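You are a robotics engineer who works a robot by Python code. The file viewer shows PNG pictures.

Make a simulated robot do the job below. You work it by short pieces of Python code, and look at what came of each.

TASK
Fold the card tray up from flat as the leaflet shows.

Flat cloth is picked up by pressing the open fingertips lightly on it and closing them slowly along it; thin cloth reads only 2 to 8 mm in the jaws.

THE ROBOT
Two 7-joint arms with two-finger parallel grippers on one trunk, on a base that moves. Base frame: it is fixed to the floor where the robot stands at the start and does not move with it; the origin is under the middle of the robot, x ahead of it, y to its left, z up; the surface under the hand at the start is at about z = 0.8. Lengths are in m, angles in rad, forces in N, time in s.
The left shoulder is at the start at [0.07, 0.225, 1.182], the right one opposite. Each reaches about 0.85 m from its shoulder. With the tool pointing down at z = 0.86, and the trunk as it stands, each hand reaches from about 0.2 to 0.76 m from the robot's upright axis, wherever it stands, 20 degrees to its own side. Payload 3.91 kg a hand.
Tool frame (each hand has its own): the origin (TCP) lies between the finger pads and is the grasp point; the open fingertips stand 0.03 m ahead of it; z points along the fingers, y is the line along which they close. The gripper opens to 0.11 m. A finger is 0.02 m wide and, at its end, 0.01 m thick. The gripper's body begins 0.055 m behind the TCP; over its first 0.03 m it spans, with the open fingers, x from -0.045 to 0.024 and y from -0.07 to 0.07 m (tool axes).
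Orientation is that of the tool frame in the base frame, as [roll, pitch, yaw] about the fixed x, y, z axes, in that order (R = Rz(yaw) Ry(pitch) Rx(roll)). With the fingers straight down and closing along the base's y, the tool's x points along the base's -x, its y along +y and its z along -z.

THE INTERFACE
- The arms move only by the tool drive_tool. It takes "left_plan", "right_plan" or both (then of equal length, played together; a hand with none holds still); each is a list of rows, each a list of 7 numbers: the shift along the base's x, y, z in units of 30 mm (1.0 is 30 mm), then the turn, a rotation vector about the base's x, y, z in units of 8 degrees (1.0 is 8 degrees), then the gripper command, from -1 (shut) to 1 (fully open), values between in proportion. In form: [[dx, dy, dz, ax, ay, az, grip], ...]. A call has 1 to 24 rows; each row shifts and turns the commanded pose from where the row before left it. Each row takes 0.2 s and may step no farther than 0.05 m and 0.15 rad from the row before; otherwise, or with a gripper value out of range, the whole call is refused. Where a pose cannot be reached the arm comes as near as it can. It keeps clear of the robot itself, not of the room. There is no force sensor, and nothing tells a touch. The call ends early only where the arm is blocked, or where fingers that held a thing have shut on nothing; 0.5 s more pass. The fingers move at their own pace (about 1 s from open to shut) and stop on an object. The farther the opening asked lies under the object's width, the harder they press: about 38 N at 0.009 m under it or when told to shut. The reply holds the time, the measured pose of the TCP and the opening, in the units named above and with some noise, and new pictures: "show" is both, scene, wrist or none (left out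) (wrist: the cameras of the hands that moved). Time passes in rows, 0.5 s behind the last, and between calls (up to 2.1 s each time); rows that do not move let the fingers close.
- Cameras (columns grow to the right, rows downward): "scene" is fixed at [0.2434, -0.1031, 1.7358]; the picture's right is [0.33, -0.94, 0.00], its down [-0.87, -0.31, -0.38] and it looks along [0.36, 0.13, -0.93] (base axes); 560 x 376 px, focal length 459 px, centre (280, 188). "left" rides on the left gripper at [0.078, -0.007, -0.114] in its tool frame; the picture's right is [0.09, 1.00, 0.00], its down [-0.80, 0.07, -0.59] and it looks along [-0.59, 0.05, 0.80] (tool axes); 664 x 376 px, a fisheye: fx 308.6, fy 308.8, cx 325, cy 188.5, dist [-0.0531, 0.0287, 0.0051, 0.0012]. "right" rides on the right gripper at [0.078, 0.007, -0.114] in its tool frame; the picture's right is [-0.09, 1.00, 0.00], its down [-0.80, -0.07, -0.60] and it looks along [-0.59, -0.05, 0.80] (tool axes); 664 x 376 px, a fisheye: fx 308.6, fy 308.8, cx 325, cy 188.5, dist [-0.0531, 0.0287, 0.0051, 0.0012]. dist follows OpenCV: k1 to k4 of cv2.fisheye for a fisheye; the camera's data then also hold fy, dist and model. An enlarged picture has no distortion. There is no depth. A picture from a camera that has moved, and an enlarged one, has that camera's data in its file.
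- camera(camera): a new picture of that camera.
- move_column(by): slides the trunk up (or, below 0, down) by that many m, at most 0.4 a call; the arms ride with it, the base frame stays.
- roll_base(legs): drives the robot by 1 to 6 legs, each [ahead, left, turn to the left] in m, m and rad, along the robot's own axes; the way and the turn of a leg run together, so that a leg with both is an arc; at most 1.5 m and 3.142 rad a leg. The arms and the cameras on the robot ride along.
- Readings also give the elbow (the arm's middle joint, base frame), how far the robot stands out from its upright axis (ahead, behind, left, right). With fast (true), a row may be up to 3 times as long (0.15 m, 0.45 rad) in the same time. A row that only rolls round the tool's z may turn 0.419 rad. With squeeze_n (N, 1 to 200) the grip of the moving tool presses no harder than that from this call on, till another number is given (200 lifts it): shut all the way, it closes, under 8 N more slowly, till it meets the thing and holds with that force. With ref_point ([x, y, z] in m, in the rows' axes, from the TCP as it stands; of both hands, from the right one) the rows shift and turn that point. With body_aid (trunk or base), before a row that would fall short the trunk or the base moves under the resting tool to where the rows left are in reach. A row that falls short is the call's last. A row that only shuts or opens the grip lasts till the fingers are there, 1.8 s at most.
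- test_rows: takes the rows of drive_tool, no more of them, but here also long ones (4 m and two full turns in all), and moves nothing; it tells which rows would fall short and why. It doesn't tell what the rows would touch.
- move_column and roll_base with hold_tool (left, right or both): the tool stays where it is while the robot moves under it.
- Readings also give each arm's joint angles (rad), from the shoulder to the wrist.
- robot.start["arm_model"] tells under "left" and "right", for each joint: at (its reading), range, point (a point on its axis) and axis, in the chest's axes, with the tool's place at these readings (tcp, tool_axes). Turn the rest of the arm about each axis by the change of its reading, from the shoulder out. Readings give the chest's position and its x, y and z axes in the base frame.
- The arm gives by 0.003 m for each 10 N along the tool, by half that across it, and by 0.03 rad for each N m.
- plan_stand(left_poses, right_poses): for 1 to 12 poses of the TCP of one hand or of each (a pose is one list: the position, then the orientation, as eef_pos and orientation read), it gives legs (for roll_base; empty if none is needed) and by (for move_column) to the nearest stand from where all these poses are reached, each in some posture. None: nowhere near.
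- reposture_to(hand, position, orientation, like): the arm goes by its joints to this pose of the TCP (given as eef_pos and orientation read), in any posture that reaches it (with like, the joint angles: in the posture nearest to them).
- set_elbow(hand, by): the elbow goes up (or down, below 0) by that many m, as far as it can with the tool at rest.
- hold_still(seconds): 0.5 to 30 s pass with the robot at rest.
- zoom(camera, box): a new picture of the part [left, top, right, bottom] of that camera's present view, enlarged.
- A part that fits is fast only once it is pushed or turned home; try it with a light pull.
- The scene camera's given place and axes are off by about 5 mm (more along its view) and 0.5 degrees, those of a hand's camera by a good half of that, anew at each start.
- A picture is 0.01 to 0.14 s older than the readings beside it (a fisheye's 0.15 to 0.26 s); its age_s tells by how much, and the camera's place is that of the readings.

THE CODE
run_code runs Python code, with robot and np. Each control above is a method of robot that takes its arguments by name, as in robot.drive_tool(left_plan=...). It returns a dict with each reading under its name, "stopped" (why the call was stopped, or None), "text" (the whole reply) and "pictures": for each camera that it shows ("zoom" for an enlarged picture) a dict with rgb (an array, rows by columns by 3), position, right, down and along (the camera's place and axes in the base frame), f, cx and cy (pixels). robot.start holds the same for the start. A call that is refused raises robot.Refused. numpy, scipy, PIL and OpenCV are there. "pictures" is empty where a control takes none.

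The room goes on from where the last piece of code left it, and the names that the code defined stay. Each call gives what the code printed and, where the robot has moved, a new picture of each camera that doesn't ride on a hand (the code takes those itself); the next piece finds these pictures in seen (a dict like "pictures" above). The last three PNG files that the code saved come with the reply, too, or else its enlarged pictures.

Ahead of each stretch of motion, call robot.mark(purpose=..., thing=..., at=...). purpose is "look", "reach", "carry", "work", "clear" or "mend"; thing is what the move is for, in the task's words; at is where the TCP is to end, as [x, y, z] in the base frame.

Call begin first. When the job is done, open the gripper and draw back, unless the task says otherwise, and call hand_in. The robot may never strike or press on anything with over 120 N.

Request:
begin()

```text
The code runs in /workdir/runs/start0.
time_s: 0.0
left_eef_pos: [0.2958, 0.0838, 1.0712]
left_orientation: [3.139, -0.003, -3.141]
left_grip_width: 0.1104
left_joint angles: [2.206, 0.602, -1.539, 2.356, -1.459, 0.644, -2.913]
left_elbow: [0.2779, 0.3769, 1.337]
right_eef_pos: [0.4527, -0.2383, 1.0994]
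right_orientation: [-3.141, 0.0, 3.141]
right_grip_width: 0.11
right_joint angles: [-0.407, 2.55, 0.609, 1.909, -1.159, 0.785, 2.592]
right_elbow: [0.1865, -0.3818, 1.412]
trunk travel left (down, up): [-0.677, 0.263]
robot x, y, heading: [0.0028, 0.0004, -0.002]
stands out: [0.505, 0.265, 0.44, 0.462]
chest position: [0.0037, -0.0005, 1.1828]
chest axes: [[1.0, 0.0, -0.0034], [0.0, 1.0, 0.0004], [0.0034, -0.0004, 1.0]]
at 0 s; pictures: scene
```

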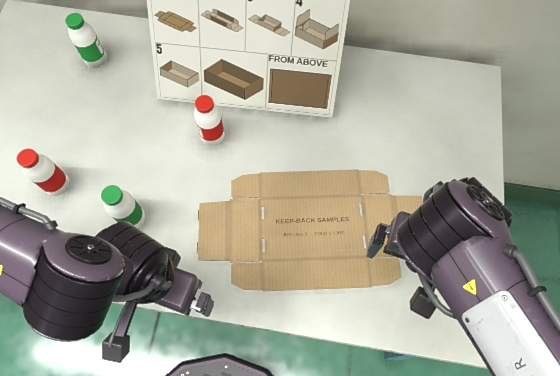

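```python
from PIL import Image
import cv2
print(robot.start.keys())
print(robot.start['arm_model'])
def save(p,name,scale=1):
    im=Image.fromarray(p['rgb'])
    if scale!=1: im=im.resize((int(im.width*scale),int(im.height*scale)),Image.LANCZOS)
    im.save(name)
r=robot.zoom(camera='scene',box=[140,0,360,125]); print(r['text']); print(r['pictures'].keys())
save(r['pictures']['zoom'],'a.png')
print({k:v for k,v in r['pictures']['zoom'].items() if k!='rgb'}, r['pictures']['zoom']['rgb'].shape)
r=robot.zoom(camera='scene',box=[185,150,445,310]); Z0=r['pictures']['zoom']
save(Z0,'b.png')
r=robot.camera(camera='right'); print(r['text']); R0=r['pictures']['right']
save(R0,'c.png')
print({k:v for k,v in R0.items() if k!='rgb'})
```

```text
dict_keys(['stopped', 'text', 'time_s', 'left_eef_pos', 'left_orientation', 'left_grip_width', 'left_joint angles', 'left_elbow', 'right_eef_pos', 'right_orientation', 'right_grip_width', 'right_joint angles', 'right_elbow', 'trunk travel left (down, up)', 'robot x, y, heading', 'stands out', 'chest position', 'chest axes', 'pictures', 'arm_model'])
{'left': {'at': [2.2061, 0.60231, -1.53903, 2.35602, -1.45892, 0.64403, -2.91278], 'range': [[-1.15192, 2.96706], [-0.40143, 2.56563], [-2.56563, 2.56563], [0.03491, 2.51327], [-1.46608, 1.46608], [-2.00713, 2.00713], [-3.00197, 3.00197]], 'point': [[0.066, 0.1555, 0.0004], [0.066, 0.2255, 0.0003], [0.1256, 0.2765, 0.0445], [0.2732, 0.379, 0.1549], [0.2432, 0.0952, 0.1413], [0.2874, 0.085, 0.0815], [0.2876, 0.085, 0.0265]], 'axis': [[0.0, -1.0, 0.0004], [-0.5961, 0.0003, 0.8029], [-0.6616, -0.5667, -0.491], [0.6102, -0.0266, -0.7918], [-0.776, 0.1814, -0.6042], [0.2267, 0.974, 0.0012], [-0.0049, -0.0001, 1.0]], 'slides': [False, False, False, False, False, False, False], 'tcp': [0.2883, 0.0851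, -0.1085], 'tool_axes': [[-1.0, 0.0, -0.0049], [0.0, 1.0, 0.0001], [0.0049, 0.0001, -1.0]]}, 'right': {'at': [-0.40753, 2.54923, 0.60964, 1.90869, -1.1582, 0.78487, 2.59234], 'range': [[-1.15192, 2.96706], [-0.40143, 2.56563], [-2.56563, 2.56563], [0.03491, 2.51327], [-1.46608, 1.46608], [-2.00713, 2.00713], [-3.00197, 3.00197]], 'point': [[0.066, -0.1545, 0.0005], [0.066, -0.2245, 0.0005], [0.0954, -0.2747, 0.0692], [0.1815, -0.3824, 0.2289], [0.3991, -0.2093, 0.1633], [0.4446, -0.2371, 0.1105], [0.445, -0.2371, 0.0555]], 'axis': [[0.0, -1.0, 0.0004], [-0.9195, 0.0002, 0.3932], [0.3262, -0.558, 0.763], [-0.3465, 0.6804, 0.6457], [0.5992, -0.369, 0.7104], [0.5222, 0.8528, 0.0025], [0.0059, -0.0006, -1.0]], 'slides': [False, False, False, False, False, False, False], 'tcp': [0.4457, -0.2372, -0.0795], 'tool_axes': [[-1.0, 0.0001, -0.0059], [0.0001, 1.0, -0.0006], [0.0059, -0.0006, -1.0]]}}
2.55 times; it has an f, cx and cy of its own
dict_keys(['zoom'])
{'position': array([ 0.2434, -0.1031,  1.7358]), 'right': array([ 0.333 , -0.9429,  0.    ]), 'down': array([-0.8724, -0.3081, -0.3794]), 'along': array([ 0.3577,  0.1263, -0.9252]), 'f': 1167.3, 'cx': 356.4, 'cy': 478.5, 'age_s': 0.042} (376, 560, 3)
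taken
{'position': array([ 0.3748, -0.2303,  1.2126]), 'right': array([ 0.0867,  0.9962, -0.0011]), 'down': array([ 0.8021, -0.0692,  0.5932]), 'along': array([ 0.5909, -0.0523, -0.8051]), 'f': 308.6, 'cx': 325.0, 'cy': 188.5, 'fy': 308.8, 'dist': array([-0.0531,  0.0287,  0.0051,  0.0012]), 'model': 'fisheye', 'age_s': 0.227}
at 0 s; pictures: a.png, b.png, c.png
```

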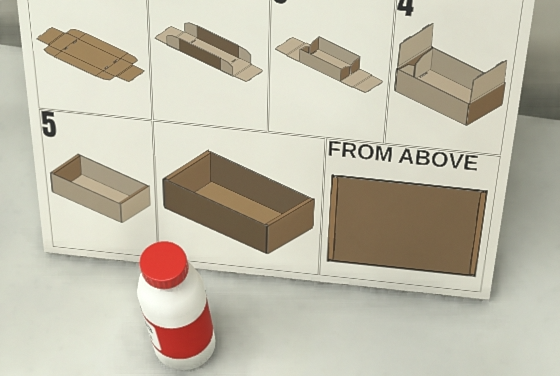

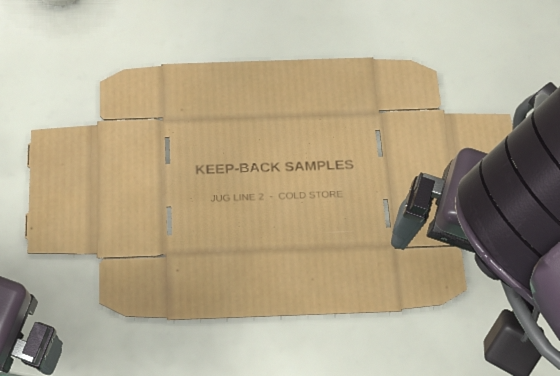

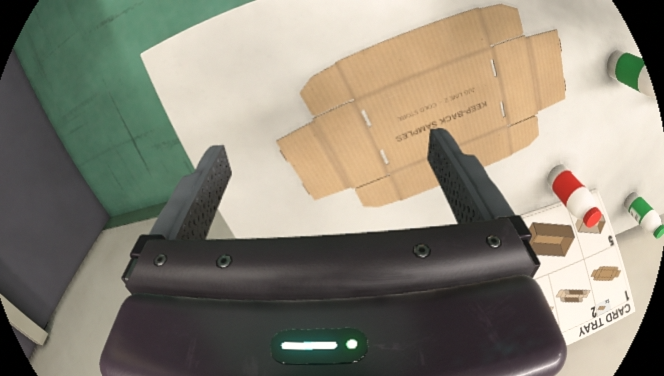

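```python
ims=[]
for box in ([148,0,248,50],[240,0,345,58],[150,42,270,112]):
    r=robot.zoom(camera='scene',box=box); ims.append(r['pictures']['zoom'])
    print(r['text'], ims[-1]['rgb'].shape)
for i,p in enumerate(ims): save(p,'abc'[i]+'.png',2)
```

```text
5.60 times; it has an f, cx and cy of its own (376, 560, 3)
5.33 times; it has an f, cx and cy of its own (376, 560, 3)
4.67 times; it has an f, cx and cy of its own (376, 560, 3)
at 0 s; pictures: a.png, b.png, c.png
```

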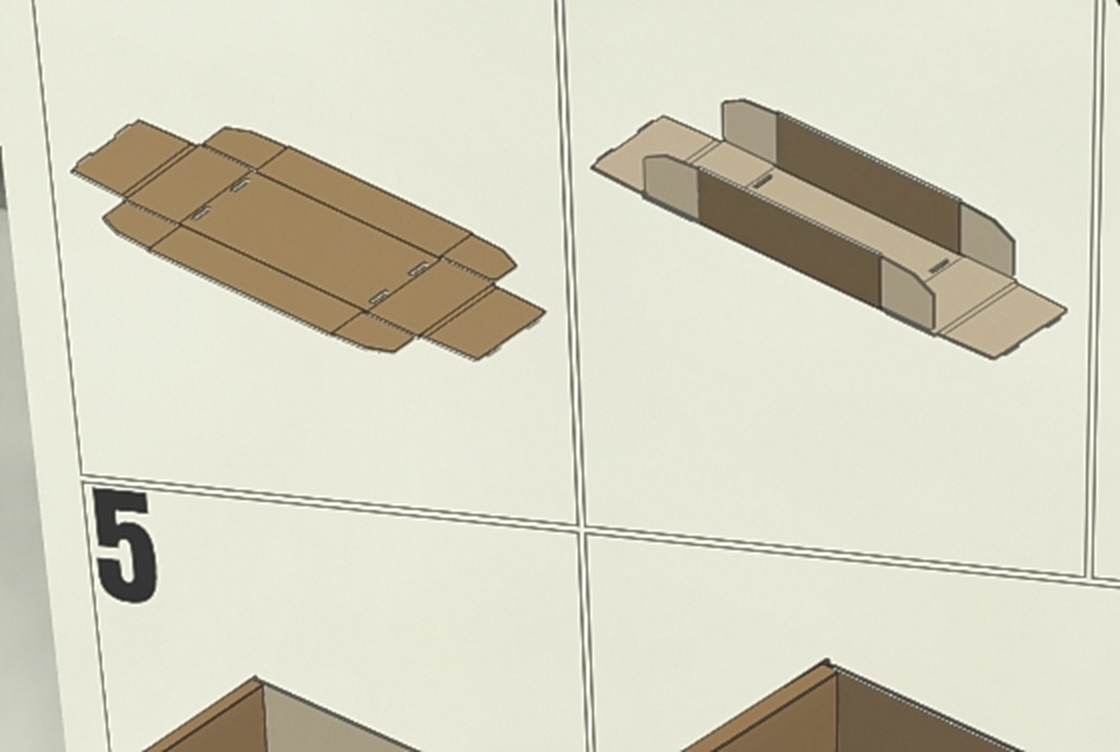

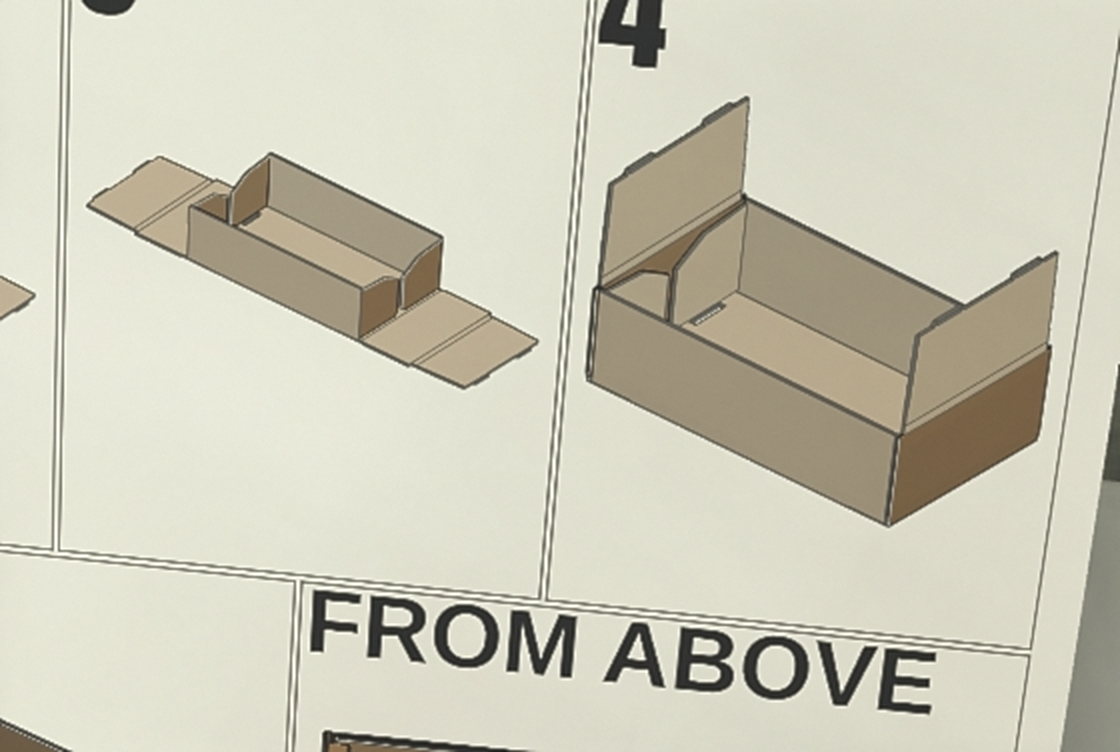

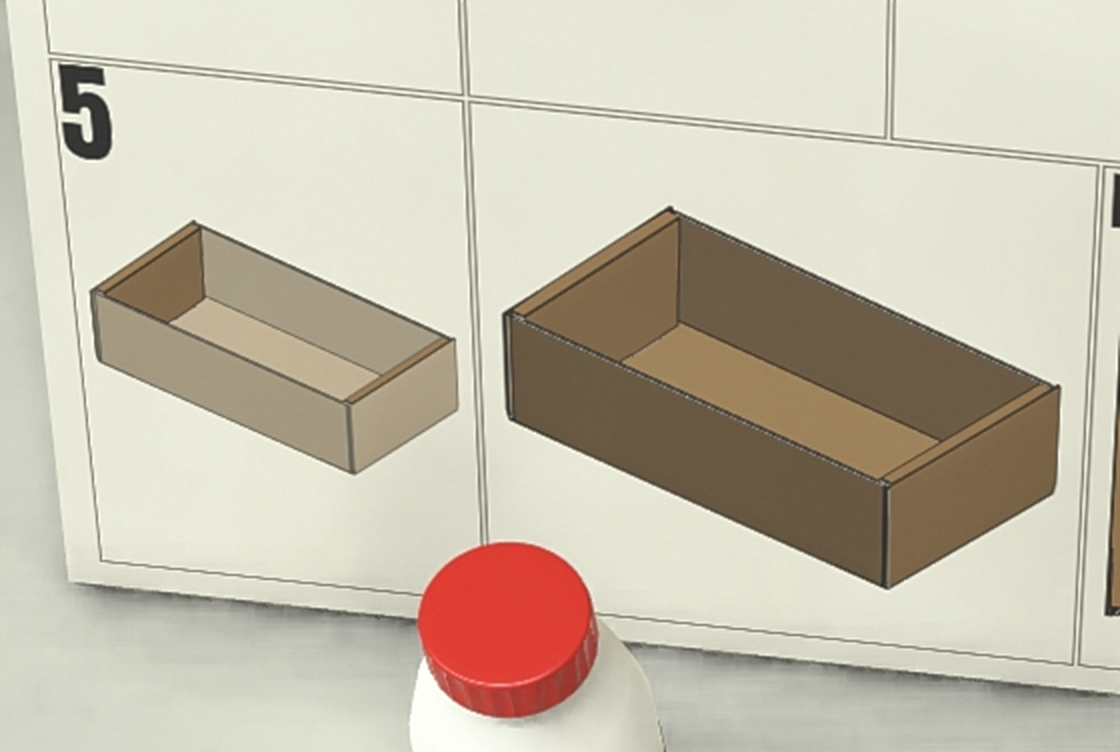

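```python
r=robot.camera(camera='left'); L0=r['pictures']['left']; save(L0,'a.png',1.5)
r=robot.zoom(camera='right',box=[510,180,660,350]); p=r['pictures']['zoom']; Image.fromarray(p['rgb'][::-1,::-1]).resize((p['rgb'].shape[1]*2,p['rgb'].shape[0]*2),Image.LANCZOS).save('b.png')
r=robot.zoom(camera='right',box=[260,0,580,215]); RZ=r['pictures']['zoom']; save(RZ,'c.png',2)
print({k:v for k,v in RZ.items() if k!='rgb'})
```

```text
{'position': array([ 0.3748, -0.2303,  1.2126]), 'right': array([ 0.0867,  0.9962, -0.0011]), 'down': array([ 0.8021, -0.0692,  0.5932]), 'along': array([ 0.5909, -0.0523, -0.8051]), 'f': 406.6, 'cx': 102.1, 'cy': 515.5, 'age_s': 0.227}
at 0 s; pictures: a.png, b.png, c.png
```

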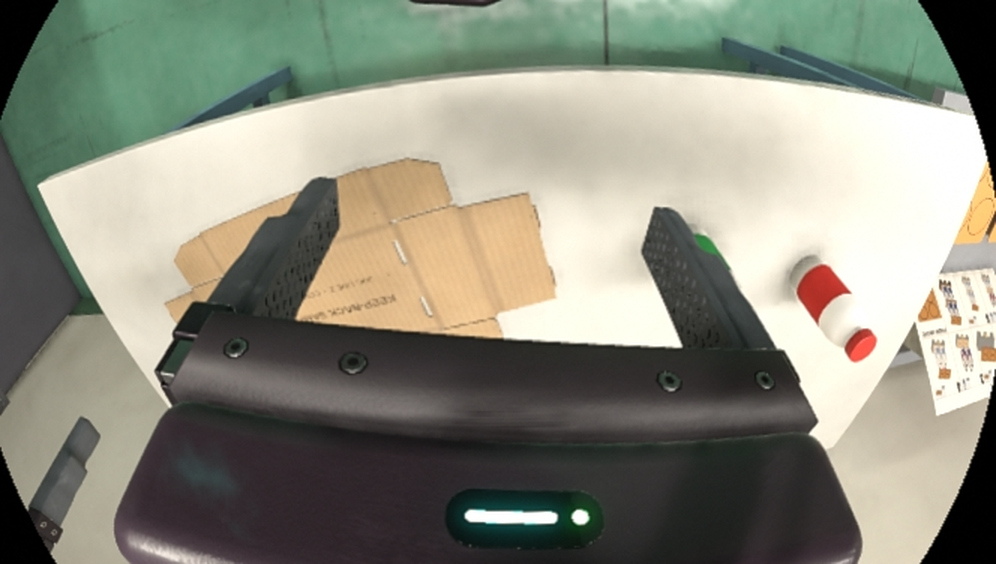

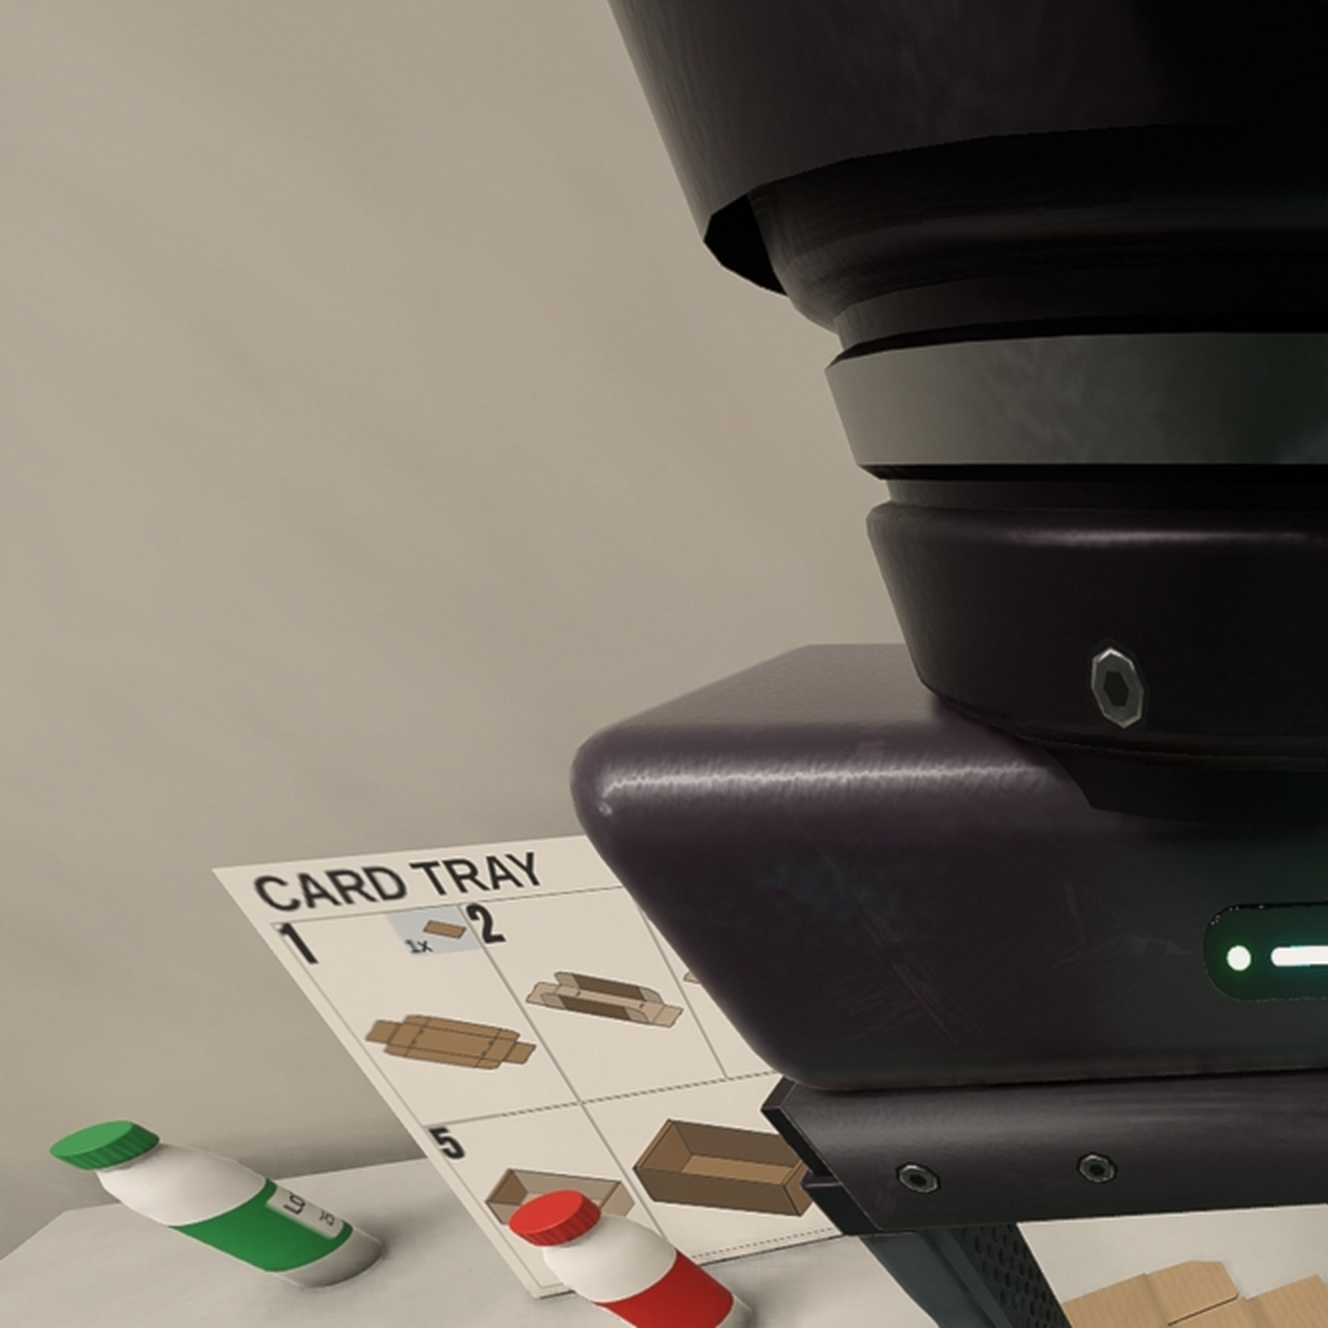

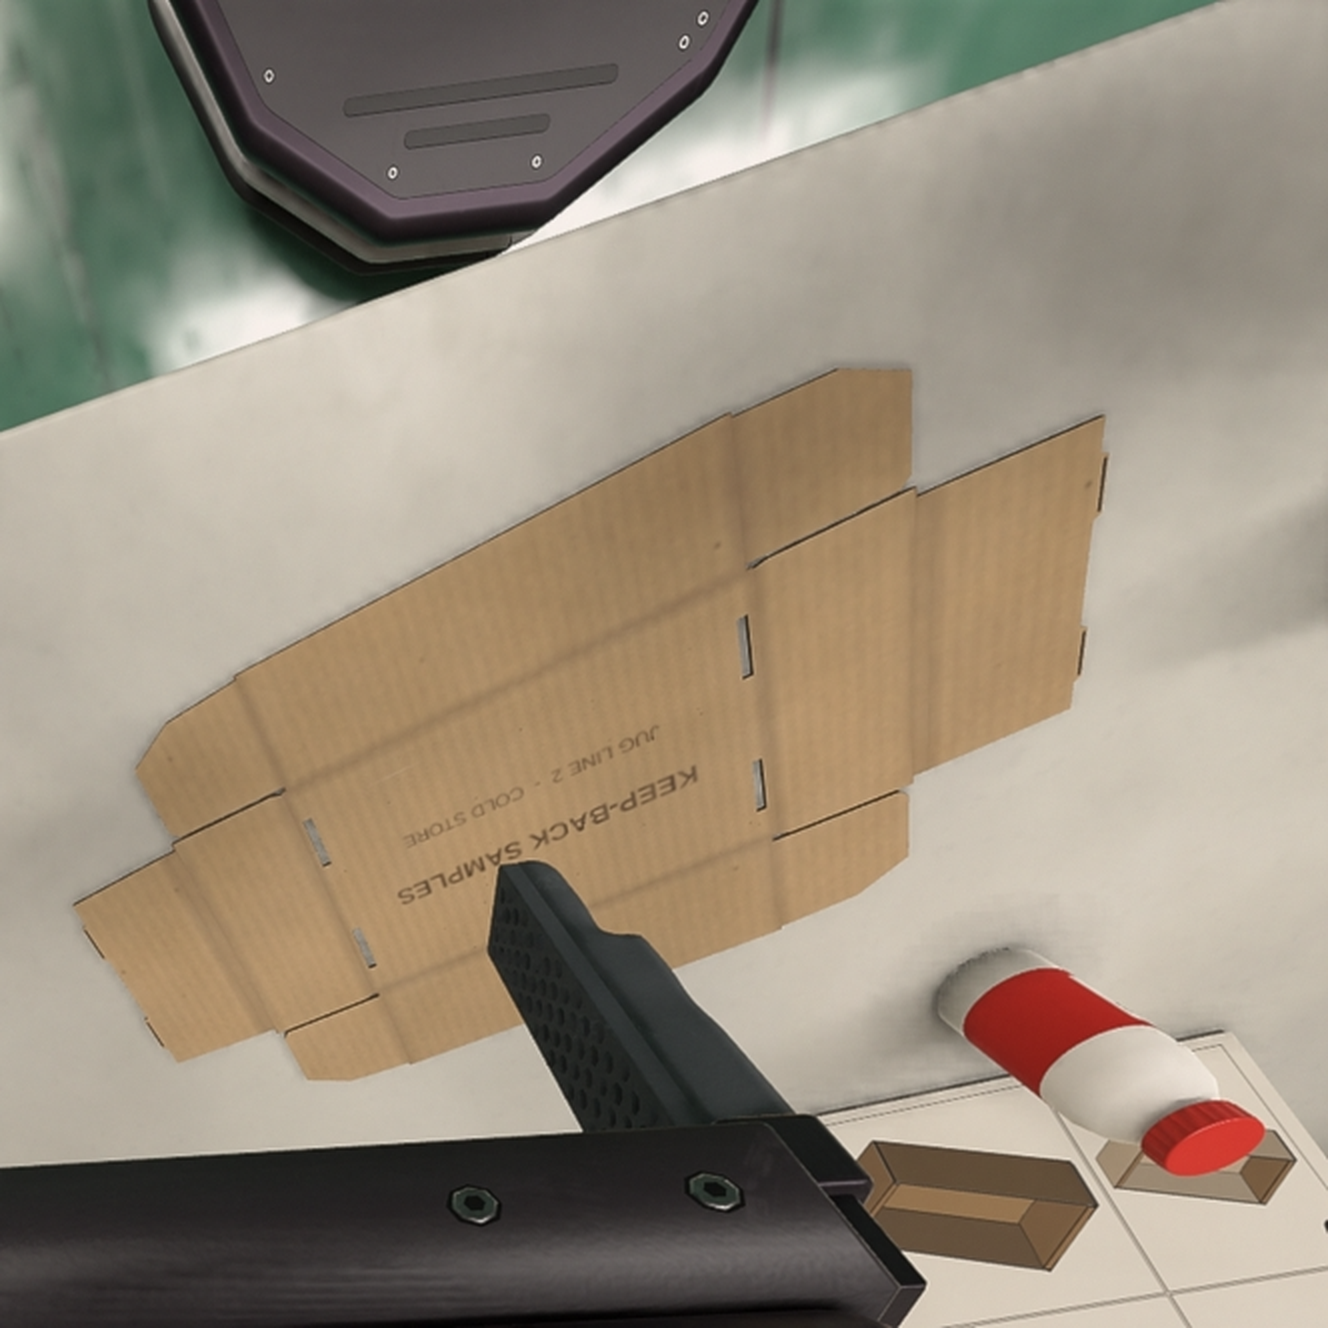

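```python
from scipy.spatial.transform import Rotation as Rot
np.set_printoptions(precision=4,suppress=True,linewidth=160)
def ray(p,u,v):
    if p.get('model')=='fisheye':
        K=np.array([[p['f'],0,p['cx']],[0,p['fy'],p['cy']],[0,0,1]])
        x,y=cv2.fisheye.undistortPoints(np.array([[[u,v]]],float),K,np.array(p['dist'],float))[0,0]
    else:
        x=(u-p['cx'])/p['f']; y=(v-p['cy'])/p['f']
    d=p['along']+x*p['right']+y*p['down']
    return np.array(p['position']),d/np.linalg.norm(d)
def onz(p,u,v,z):
    o,d=ray(p,u,v); return o+d*(z-o[2])/d[2]
def proj(p,X):
    X=np.atleast_2d(X)-p['position']
    c=np.stack([X@p['right'],X@p['down'],X@p['along']],1)
    if p.get('model')=='fisheye':
        r=np.hypot(c[:,0],c[:,1]); th=np.arctan2(r,c[:,2]); k=p['dist']
        td=th*(1+k[0]*th**2+k[1]*th**4+k[2]*th**6+k[3]*th**8)
        return np.stack([p['cx']+p['f']*td*c[:,0]/r,p['cy']+p['fy']*td*c[:,1]/r],1)
    return np.stack([p['cx']+p['f']*c[:,0]/c[:,2],p['cy']+p['f']*c[:,1]/c[:,2]],1)
def tri(obs):
    A=np.zeros((3,3));b=np.zeros(3);rs=[]
    for p,u,v in obs:
        o,d=ray(p,u,v);M=np.eye(3)-np.outer(d,d);A+=M;b+=M@o;rs.append((o,M))
    X=np.linalg.solve(A,b)
    return X,[round(float(np.linalg.norm(M@(X-o))),4) for o,M in rs]
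def zoom(cam,box):
    return robot.zoom(camera=cam,box=[float(b) for b in box])['pictures']['zoom']
S1=zoom('scene',[180,165,310,255]); S2=zoom('scene',[180,215,310,305]); LZ=zoom('left',[215,90,385,240])
save(S1,'a.png',2); save(S2,'b.png',2); save(LZ,'c.png',2)
```

```text
at 0 s; pictures: a.png, b.png, c.png
```

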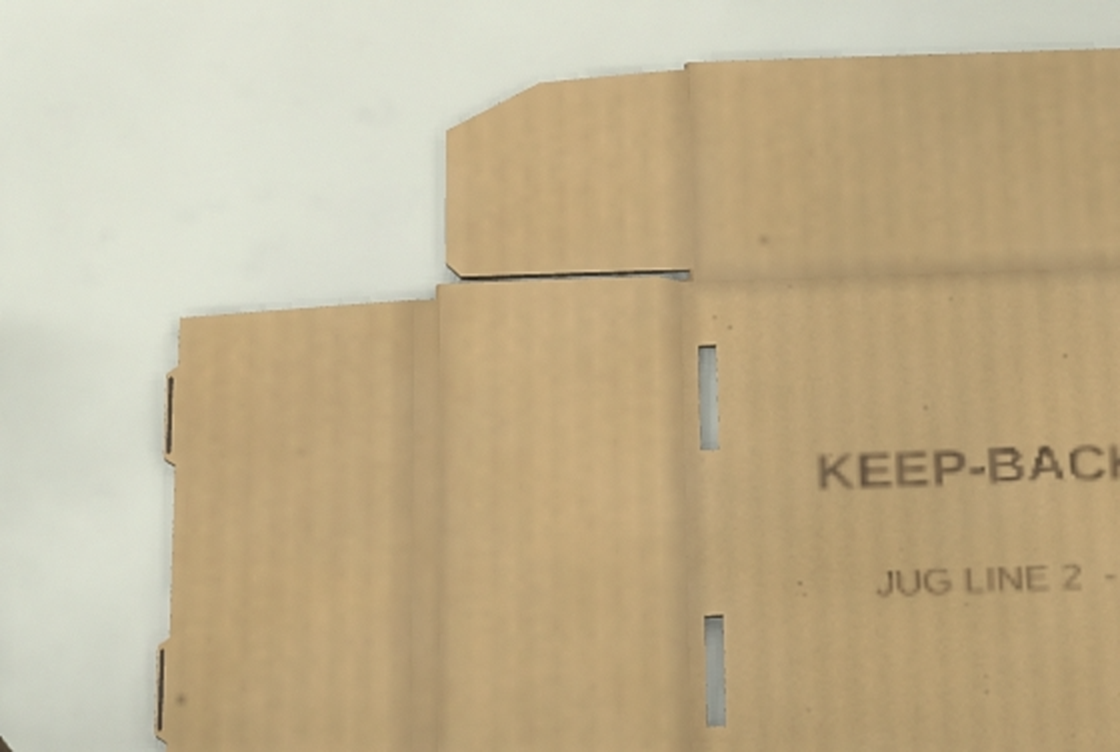

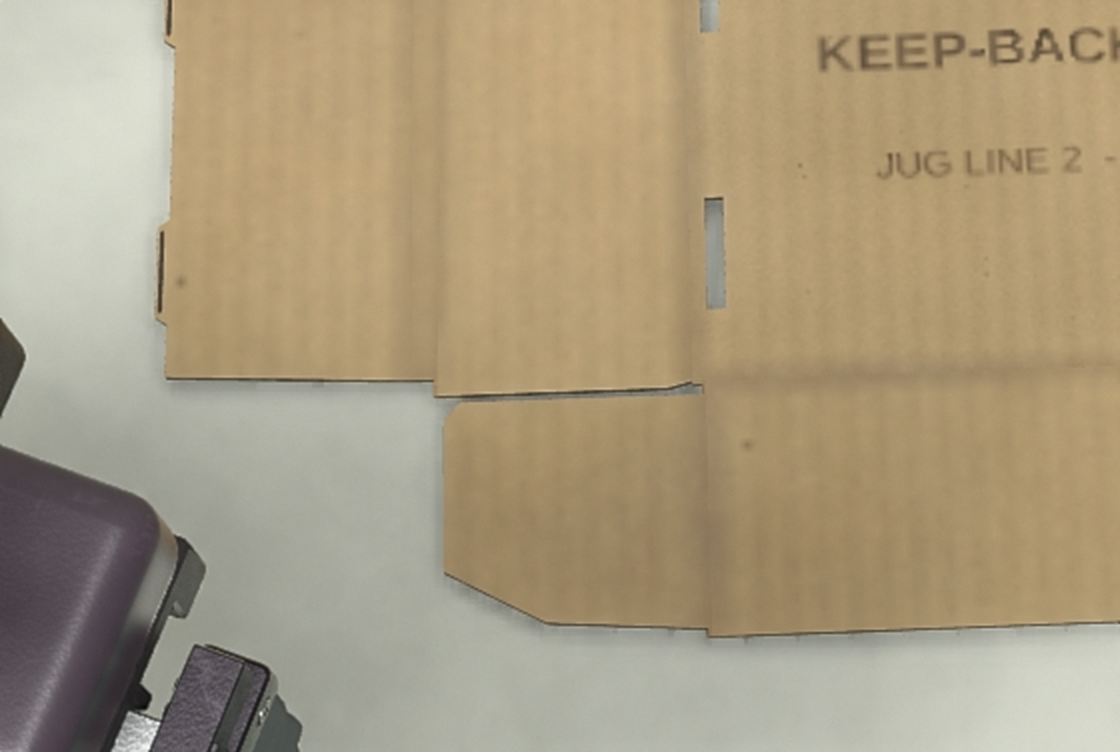

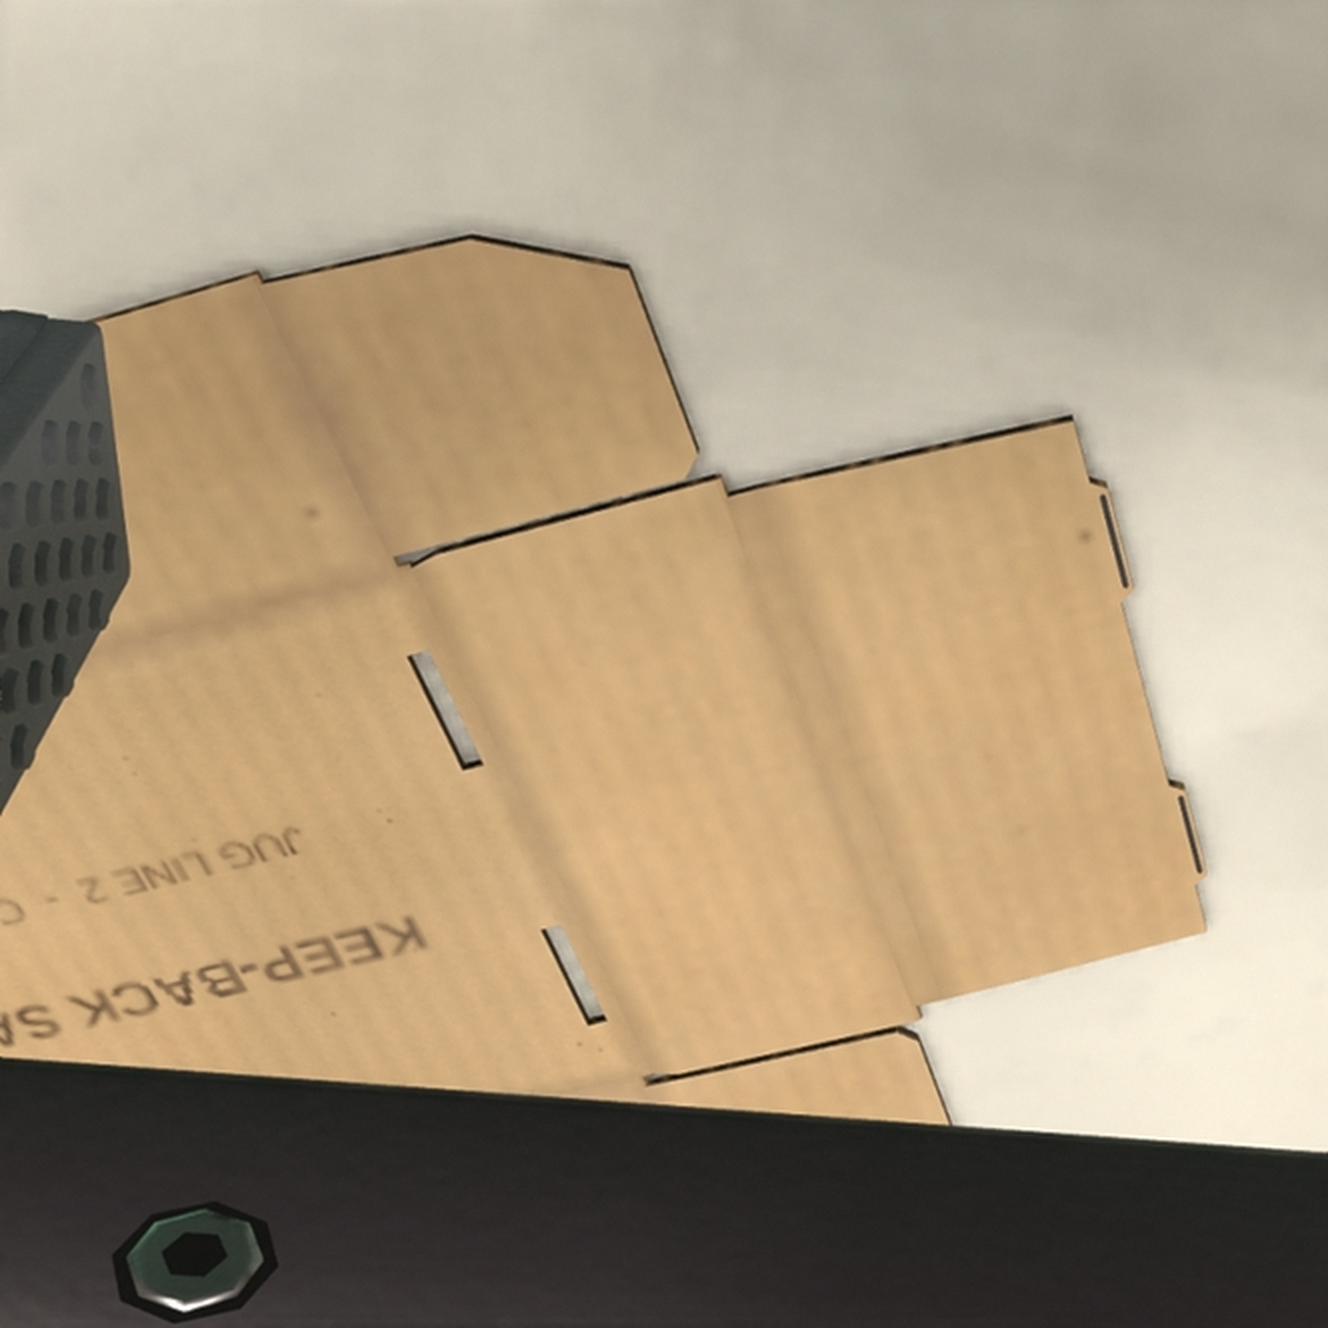

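```python
S3=zoom('scene',[310,160,440,250]); S4=zoom('scene',[310,210,440,300]); RZ2=zoom('right',[270,55,410,215])
save(S3,'a.png',2); save(S4,'b.png',2); save(RZ2,'c.png',2)
```

```text
at 0 s; pictures: a.png, b.png, c.png
```

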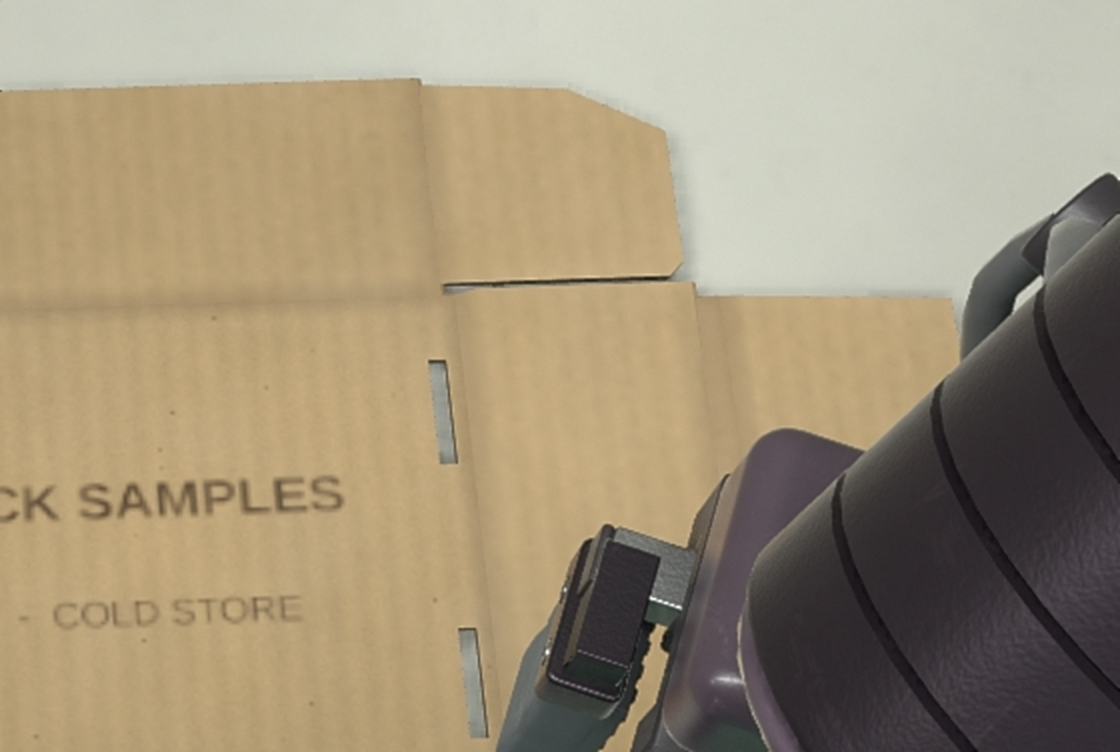

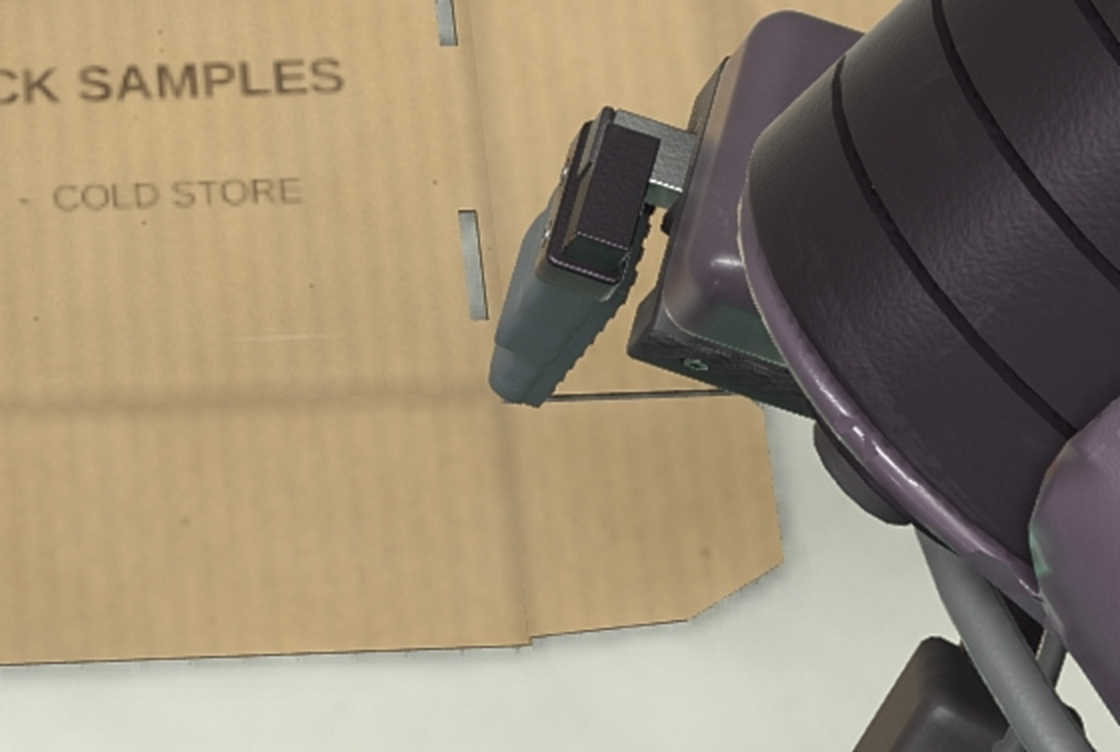

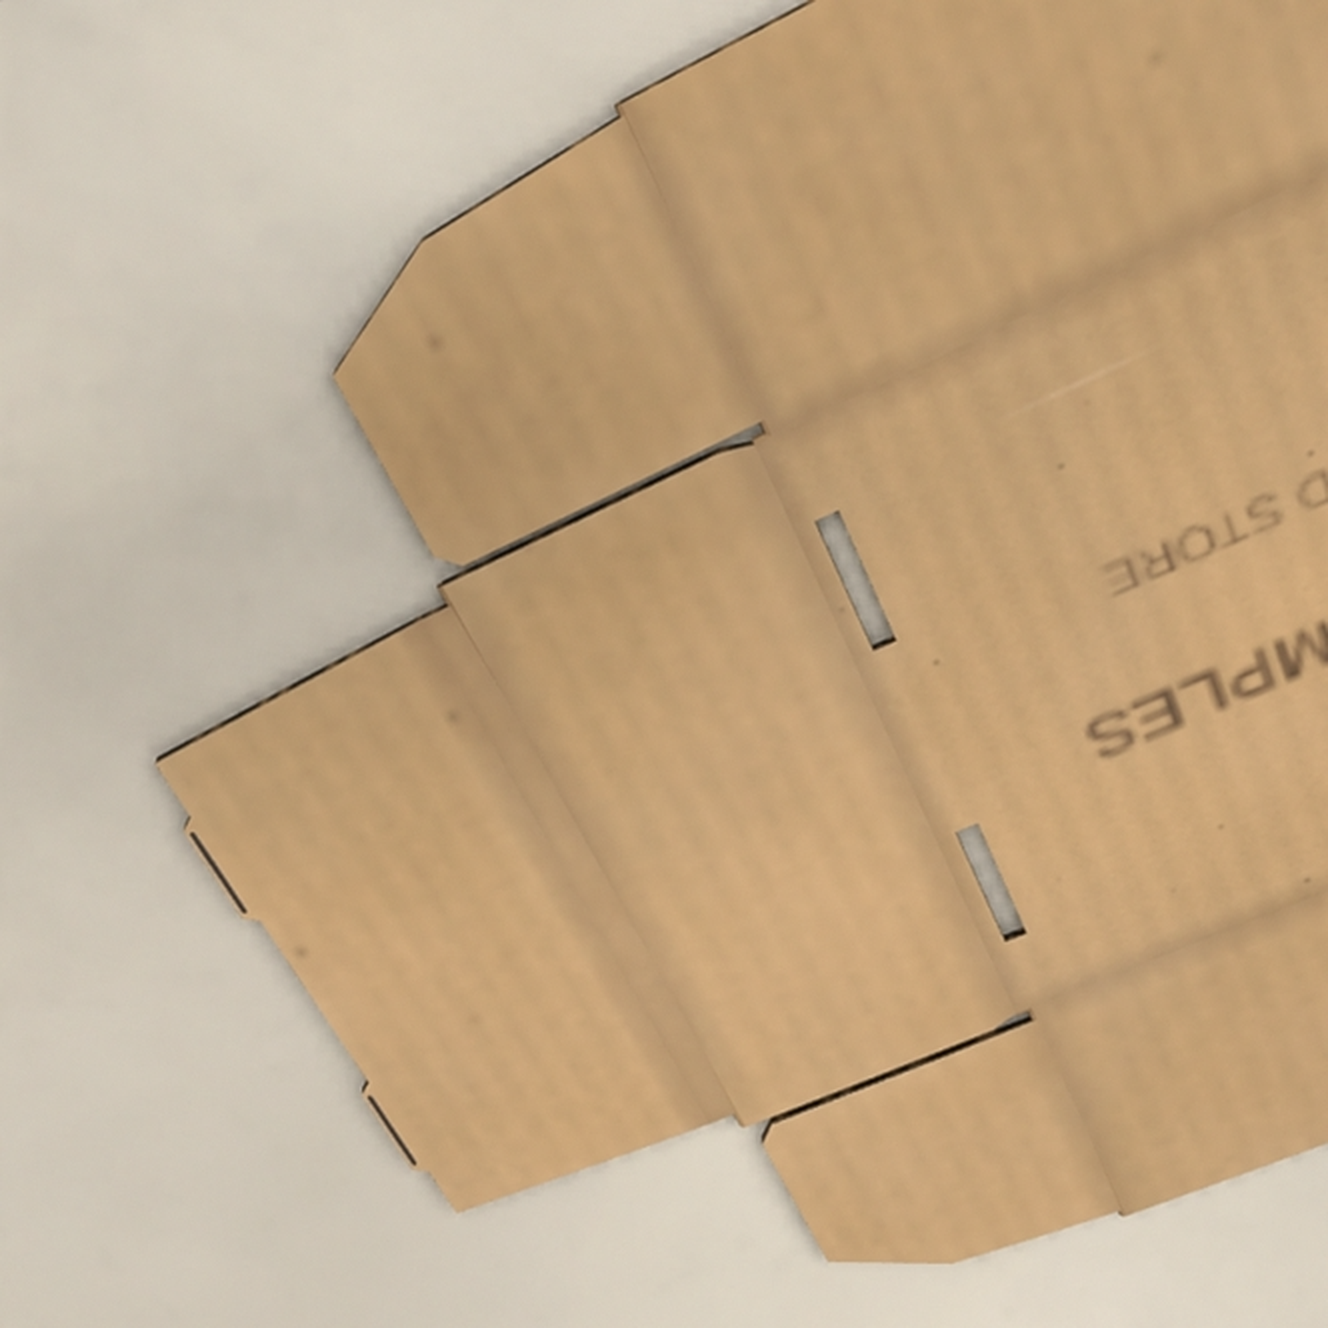

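```python
def o2(p,u,v): return (p,u/2-0.25,v/2-0.25)
P={
'wallNL':[(S2,708,636),(LZ,259,275),(RZ,730,414)],
'earNL1':[(S2,546,622),(LZ,472,239),(RZ,836,369)],
'earNL2':[(S2,445,573),(LZ,629,268),(RZ,911,371)],
'endNL':[(S2,436,396),(LZ,721,479),(RZ,916,489)],
'inNL':[(S2,166,378),(LZ,1073,421),(RZ,1104,417)],
'inFL':[(S1,180,318),(LZ,1207,932),(RZ,1071,708)],
'endFL':[(S1,437,285),(LZ,922,1018),(RZ,913,783)],
'wallFL':[(S1,686,64),(RZ,781,929)],
'earFL2':[(S1,447,131),(RZ,908,856)],
'slotNL':[(S2,715,254),(LZ,446,711),(RZ,745,647)],
'slotFL':[(S1,709,398),(LZ,574,975),(RZ,760,785)],
'wallNR':[(S4,531,645),(RZ2,617,106)],
'earNR1':[(S4,690,620),(RZ2,423,240)],
'earNR2':[(S4,783,562),(RZ2,335,375)],
'wallFR':[(S3,420,79),(RZ2,1123,1216)],
'earFR1':[(S3,567,89),(RZ2,955,1262)],
'earFR2':[(S3,666,131),(RZ2,828,1261)],
'endFR':[(S3,695,282),(RZ2,741,1127)],
'inFR':[(S3,951,298),(RZ2,458,1212)],
'slotNR':[(S4,473.5,266),(RZ2,856,581)],
'slotFR':[(S3,443,412),(RZ2,991.5,883)],
}
T={}
for k,v in P.items():
    X,e=tri([o2(*a) for a in v]); T[k]=X
    s=''
    if len(v)==3: s=str(tri([o2(*a) for a in v[1:]]))
    print(k,X,e,s)
print()
for k,v in P.items():
    print(k,[onz(*o2(*a),0.802)[:2] for a in v])
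```

```text
wallNL [ 0.3839 -0.0178  0.7962] [0.0021, 0.0022, 0.0035] (array([ 0.385 , -0.0183,  0.796 ]), [0.0027, 0.0027])
earNL1 [0.3737 0.0206 0.7954] [0.0018, 0.0018, 0.0027] (array([0.3745, 0.0201, 0.7953]), [0.0021, 0.0021])
earNL2 [0.3765 0.0487 0.797 ] [0.0017, 0.0019, 0.0033] (array([0.3774, 0.0487, 0.7967]), [0.0026, 0.0026])
endNL [0.4168 0.0672 0.7972] [0.0021, 0.0017, 0.0036] (array([0.4182, 0.0673, 0.7966]), [0.0026, 0.0026])
inNL [0.3985 0.1324 0.7976] [0.002, 0.0013, 0.0032] (array([0.3997, 0.133 , 0.7969]), [0.0022, 0.0022])
inFL [0.5158 0.1785 0.7999] [0.0021, 0.0011, 0.0031] (array([0.5178, 0.1796, 0.7984]), [0.002, 0.002])
endFL [0.5474 0.1188 0.7986] [0.0024, 0.0014, 0.0037] (array([0.5499, 0.1197, 0.797 ]), [0.0024, 0.0024])
wallFL [0.6271 0.0774 0.804 ] [0.0032, 0.0032] 
earFL2 [0.5878 0.131  0.8031] [0.0028, 0.0028] 
slotNL [0.4738 0.0136 0.7984] [0.0024, 0.0017, 0.0036] (array([0.4754, 0.0134, 0.7976]), [0.0025, 0.0025])
slotFL [0.5412 0.0403 0.7996] [0.0023, 0.0018, 0.0038] (array([0.5433, 0.0404, 0.7983]), [0.0026, 0.0026])
wallNR [ 0.4705 -0.2249  0.7799] [0.0035, 0.0035] 
earNR1 [ 0.4866 -0.2594  0.7925] [0.0037, 0.0037] 
earNR2 [ 0.498  -0.2726  0.8268] [0.0038, 0.0038] 
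wallFR [ 0.7021 -0.1276  0.813 ] [0.0031, 0.0031] 
earFR1 [ 0.7099 -0.1647  0.8163] [0.0026, 0.0026] 
earFR2 [ 0.7061 -0.1925  0.8177] [0.0028, 0.0028] 
endFR [ 0.6668 -0.2101  0.8188] [0.003, 0.003] 
inFR [ 0.6799 -0.2715  0.8259] [0.0021, 0.0021] 
slotNR [ 0.5498 -0.1851  0.8084] [0.0037, 0.0037] 
slotFR [ 0.6148 -0.1587  0.812 ] [0.0035, 0.0035] 

wallNL [array([ 0.3811, -0.0174]), array([ 0.3799, -0.0178]), array([ 0.3872, -0.0199])]
earNL1 [array([0.3713, 0.0206]), array([0.3699, 0.0202]), array([0.3763, 0.0173])]
earNL2 [array([0.3741, 0.048 ]), array([0.3728, 0.048 ]), array([0.3795, 0.0468])]
endNL [array([0.4138, 0.0663]), array([0.4129, 0.0664]), array([0.4198, 0.0653])]
inNL [array([0.3958, 0.1309]), array([0.3952, 0.1312]), array([0.4012, 0.1303])]
inFL [array([0.513 , 0.1776]), array([0.5127, 0.1776]), array([0.5183, 0.178 ])]
endFL [array([0.5438, 0.118 ]), array([0.5428, 0.118 ]), array([0.55  , 0.1176])]
wallFL [array([0.6246, 0.0788]), array([0.6318, 0.0785])]
earFL2 [array([0.5853, 0.1317]), array([0.5914, 0.132 ])]
slotNL [array([0.4706, 0.0138]), array([0.4698, 0.0133]), array([0.4766, 0.0125])]
slotFL [array([0.5382, 0.0403]), array([0.5371, 0.0399]), array([0.5443, 0.04  ])]
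wallNR [array([ 0.4618, -0.2221]), array([ 0.469 , -0.2251])]
earNR1 [array([ 0.4804, -0.2569]), array([ 0.4877, -0.2596])]
earNR2 [array([ 0.5017, -0.2748]), array([ 0.5094, -0.2778])]
wallFR [array([ 0.7051, -0.1256]), array([ 0.7138, -0.1268])]
earFR1 [array([ 0.7154, -0.1635]), array([ 0.7241, -0.1643])]
earFR2 [array([ 0.7123, -0.1916]), array([ 0.7213, -0.1933])]
endFR [array([ 0.6728, -0.2095]), array([ 0.6814, -0.2118])]
inFR [array([ 0.6907, -0.2738]), array([ 0.6998, -0.2761])]
slotNR [array([ 0.5485, -0.1838]), array([ 0.5562, -0.1861])]
slotFR [array([ 0.6159, -0.157 ]), array([ 0.624 , -0.1589])]
at 0 s; pictures: none, as the robot has not moved
```

```python
FA=zoom('right',[410,115,500,205]); FB=zoom('right',[160,130,250,220]); FC=zoom('left',[10,270,85,345]); FD=zoom('left',[410,125,500,215]); FE=zoom('left',[160,105,250,195]); FF=zoom('scene',[165,270,235,330])
def mont(ps,name,cols=2,scale=1):
    ims=[p['rgb'] if isinstance(p,dict) else p for p in ps]
    h=max(i.shape[0] for i in ims); w=max(i.shape[1] for i in ims); rows=(len(ims)+cols-1)//cols
    M=np.zeros((rows*h,cols*w,3),np.uint8)
    for k,i in enumerate(ims): M[(k//cols)*h:(k//cols)*h+i.shape[0],(k%cols)*w:(k%cols)*w+i.shape[1]]=i
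    save({'rgb':M},name,scale)
mont([FB,FA,FE,FD],'a.png'); mont([FC,FF],'b.png')
SC=robot.camera(camera='scene')['pictures']['scene']; save(SC,'c.png',2)
```

```text
at 0 s; pictures: a.png, b.png, c.png
```

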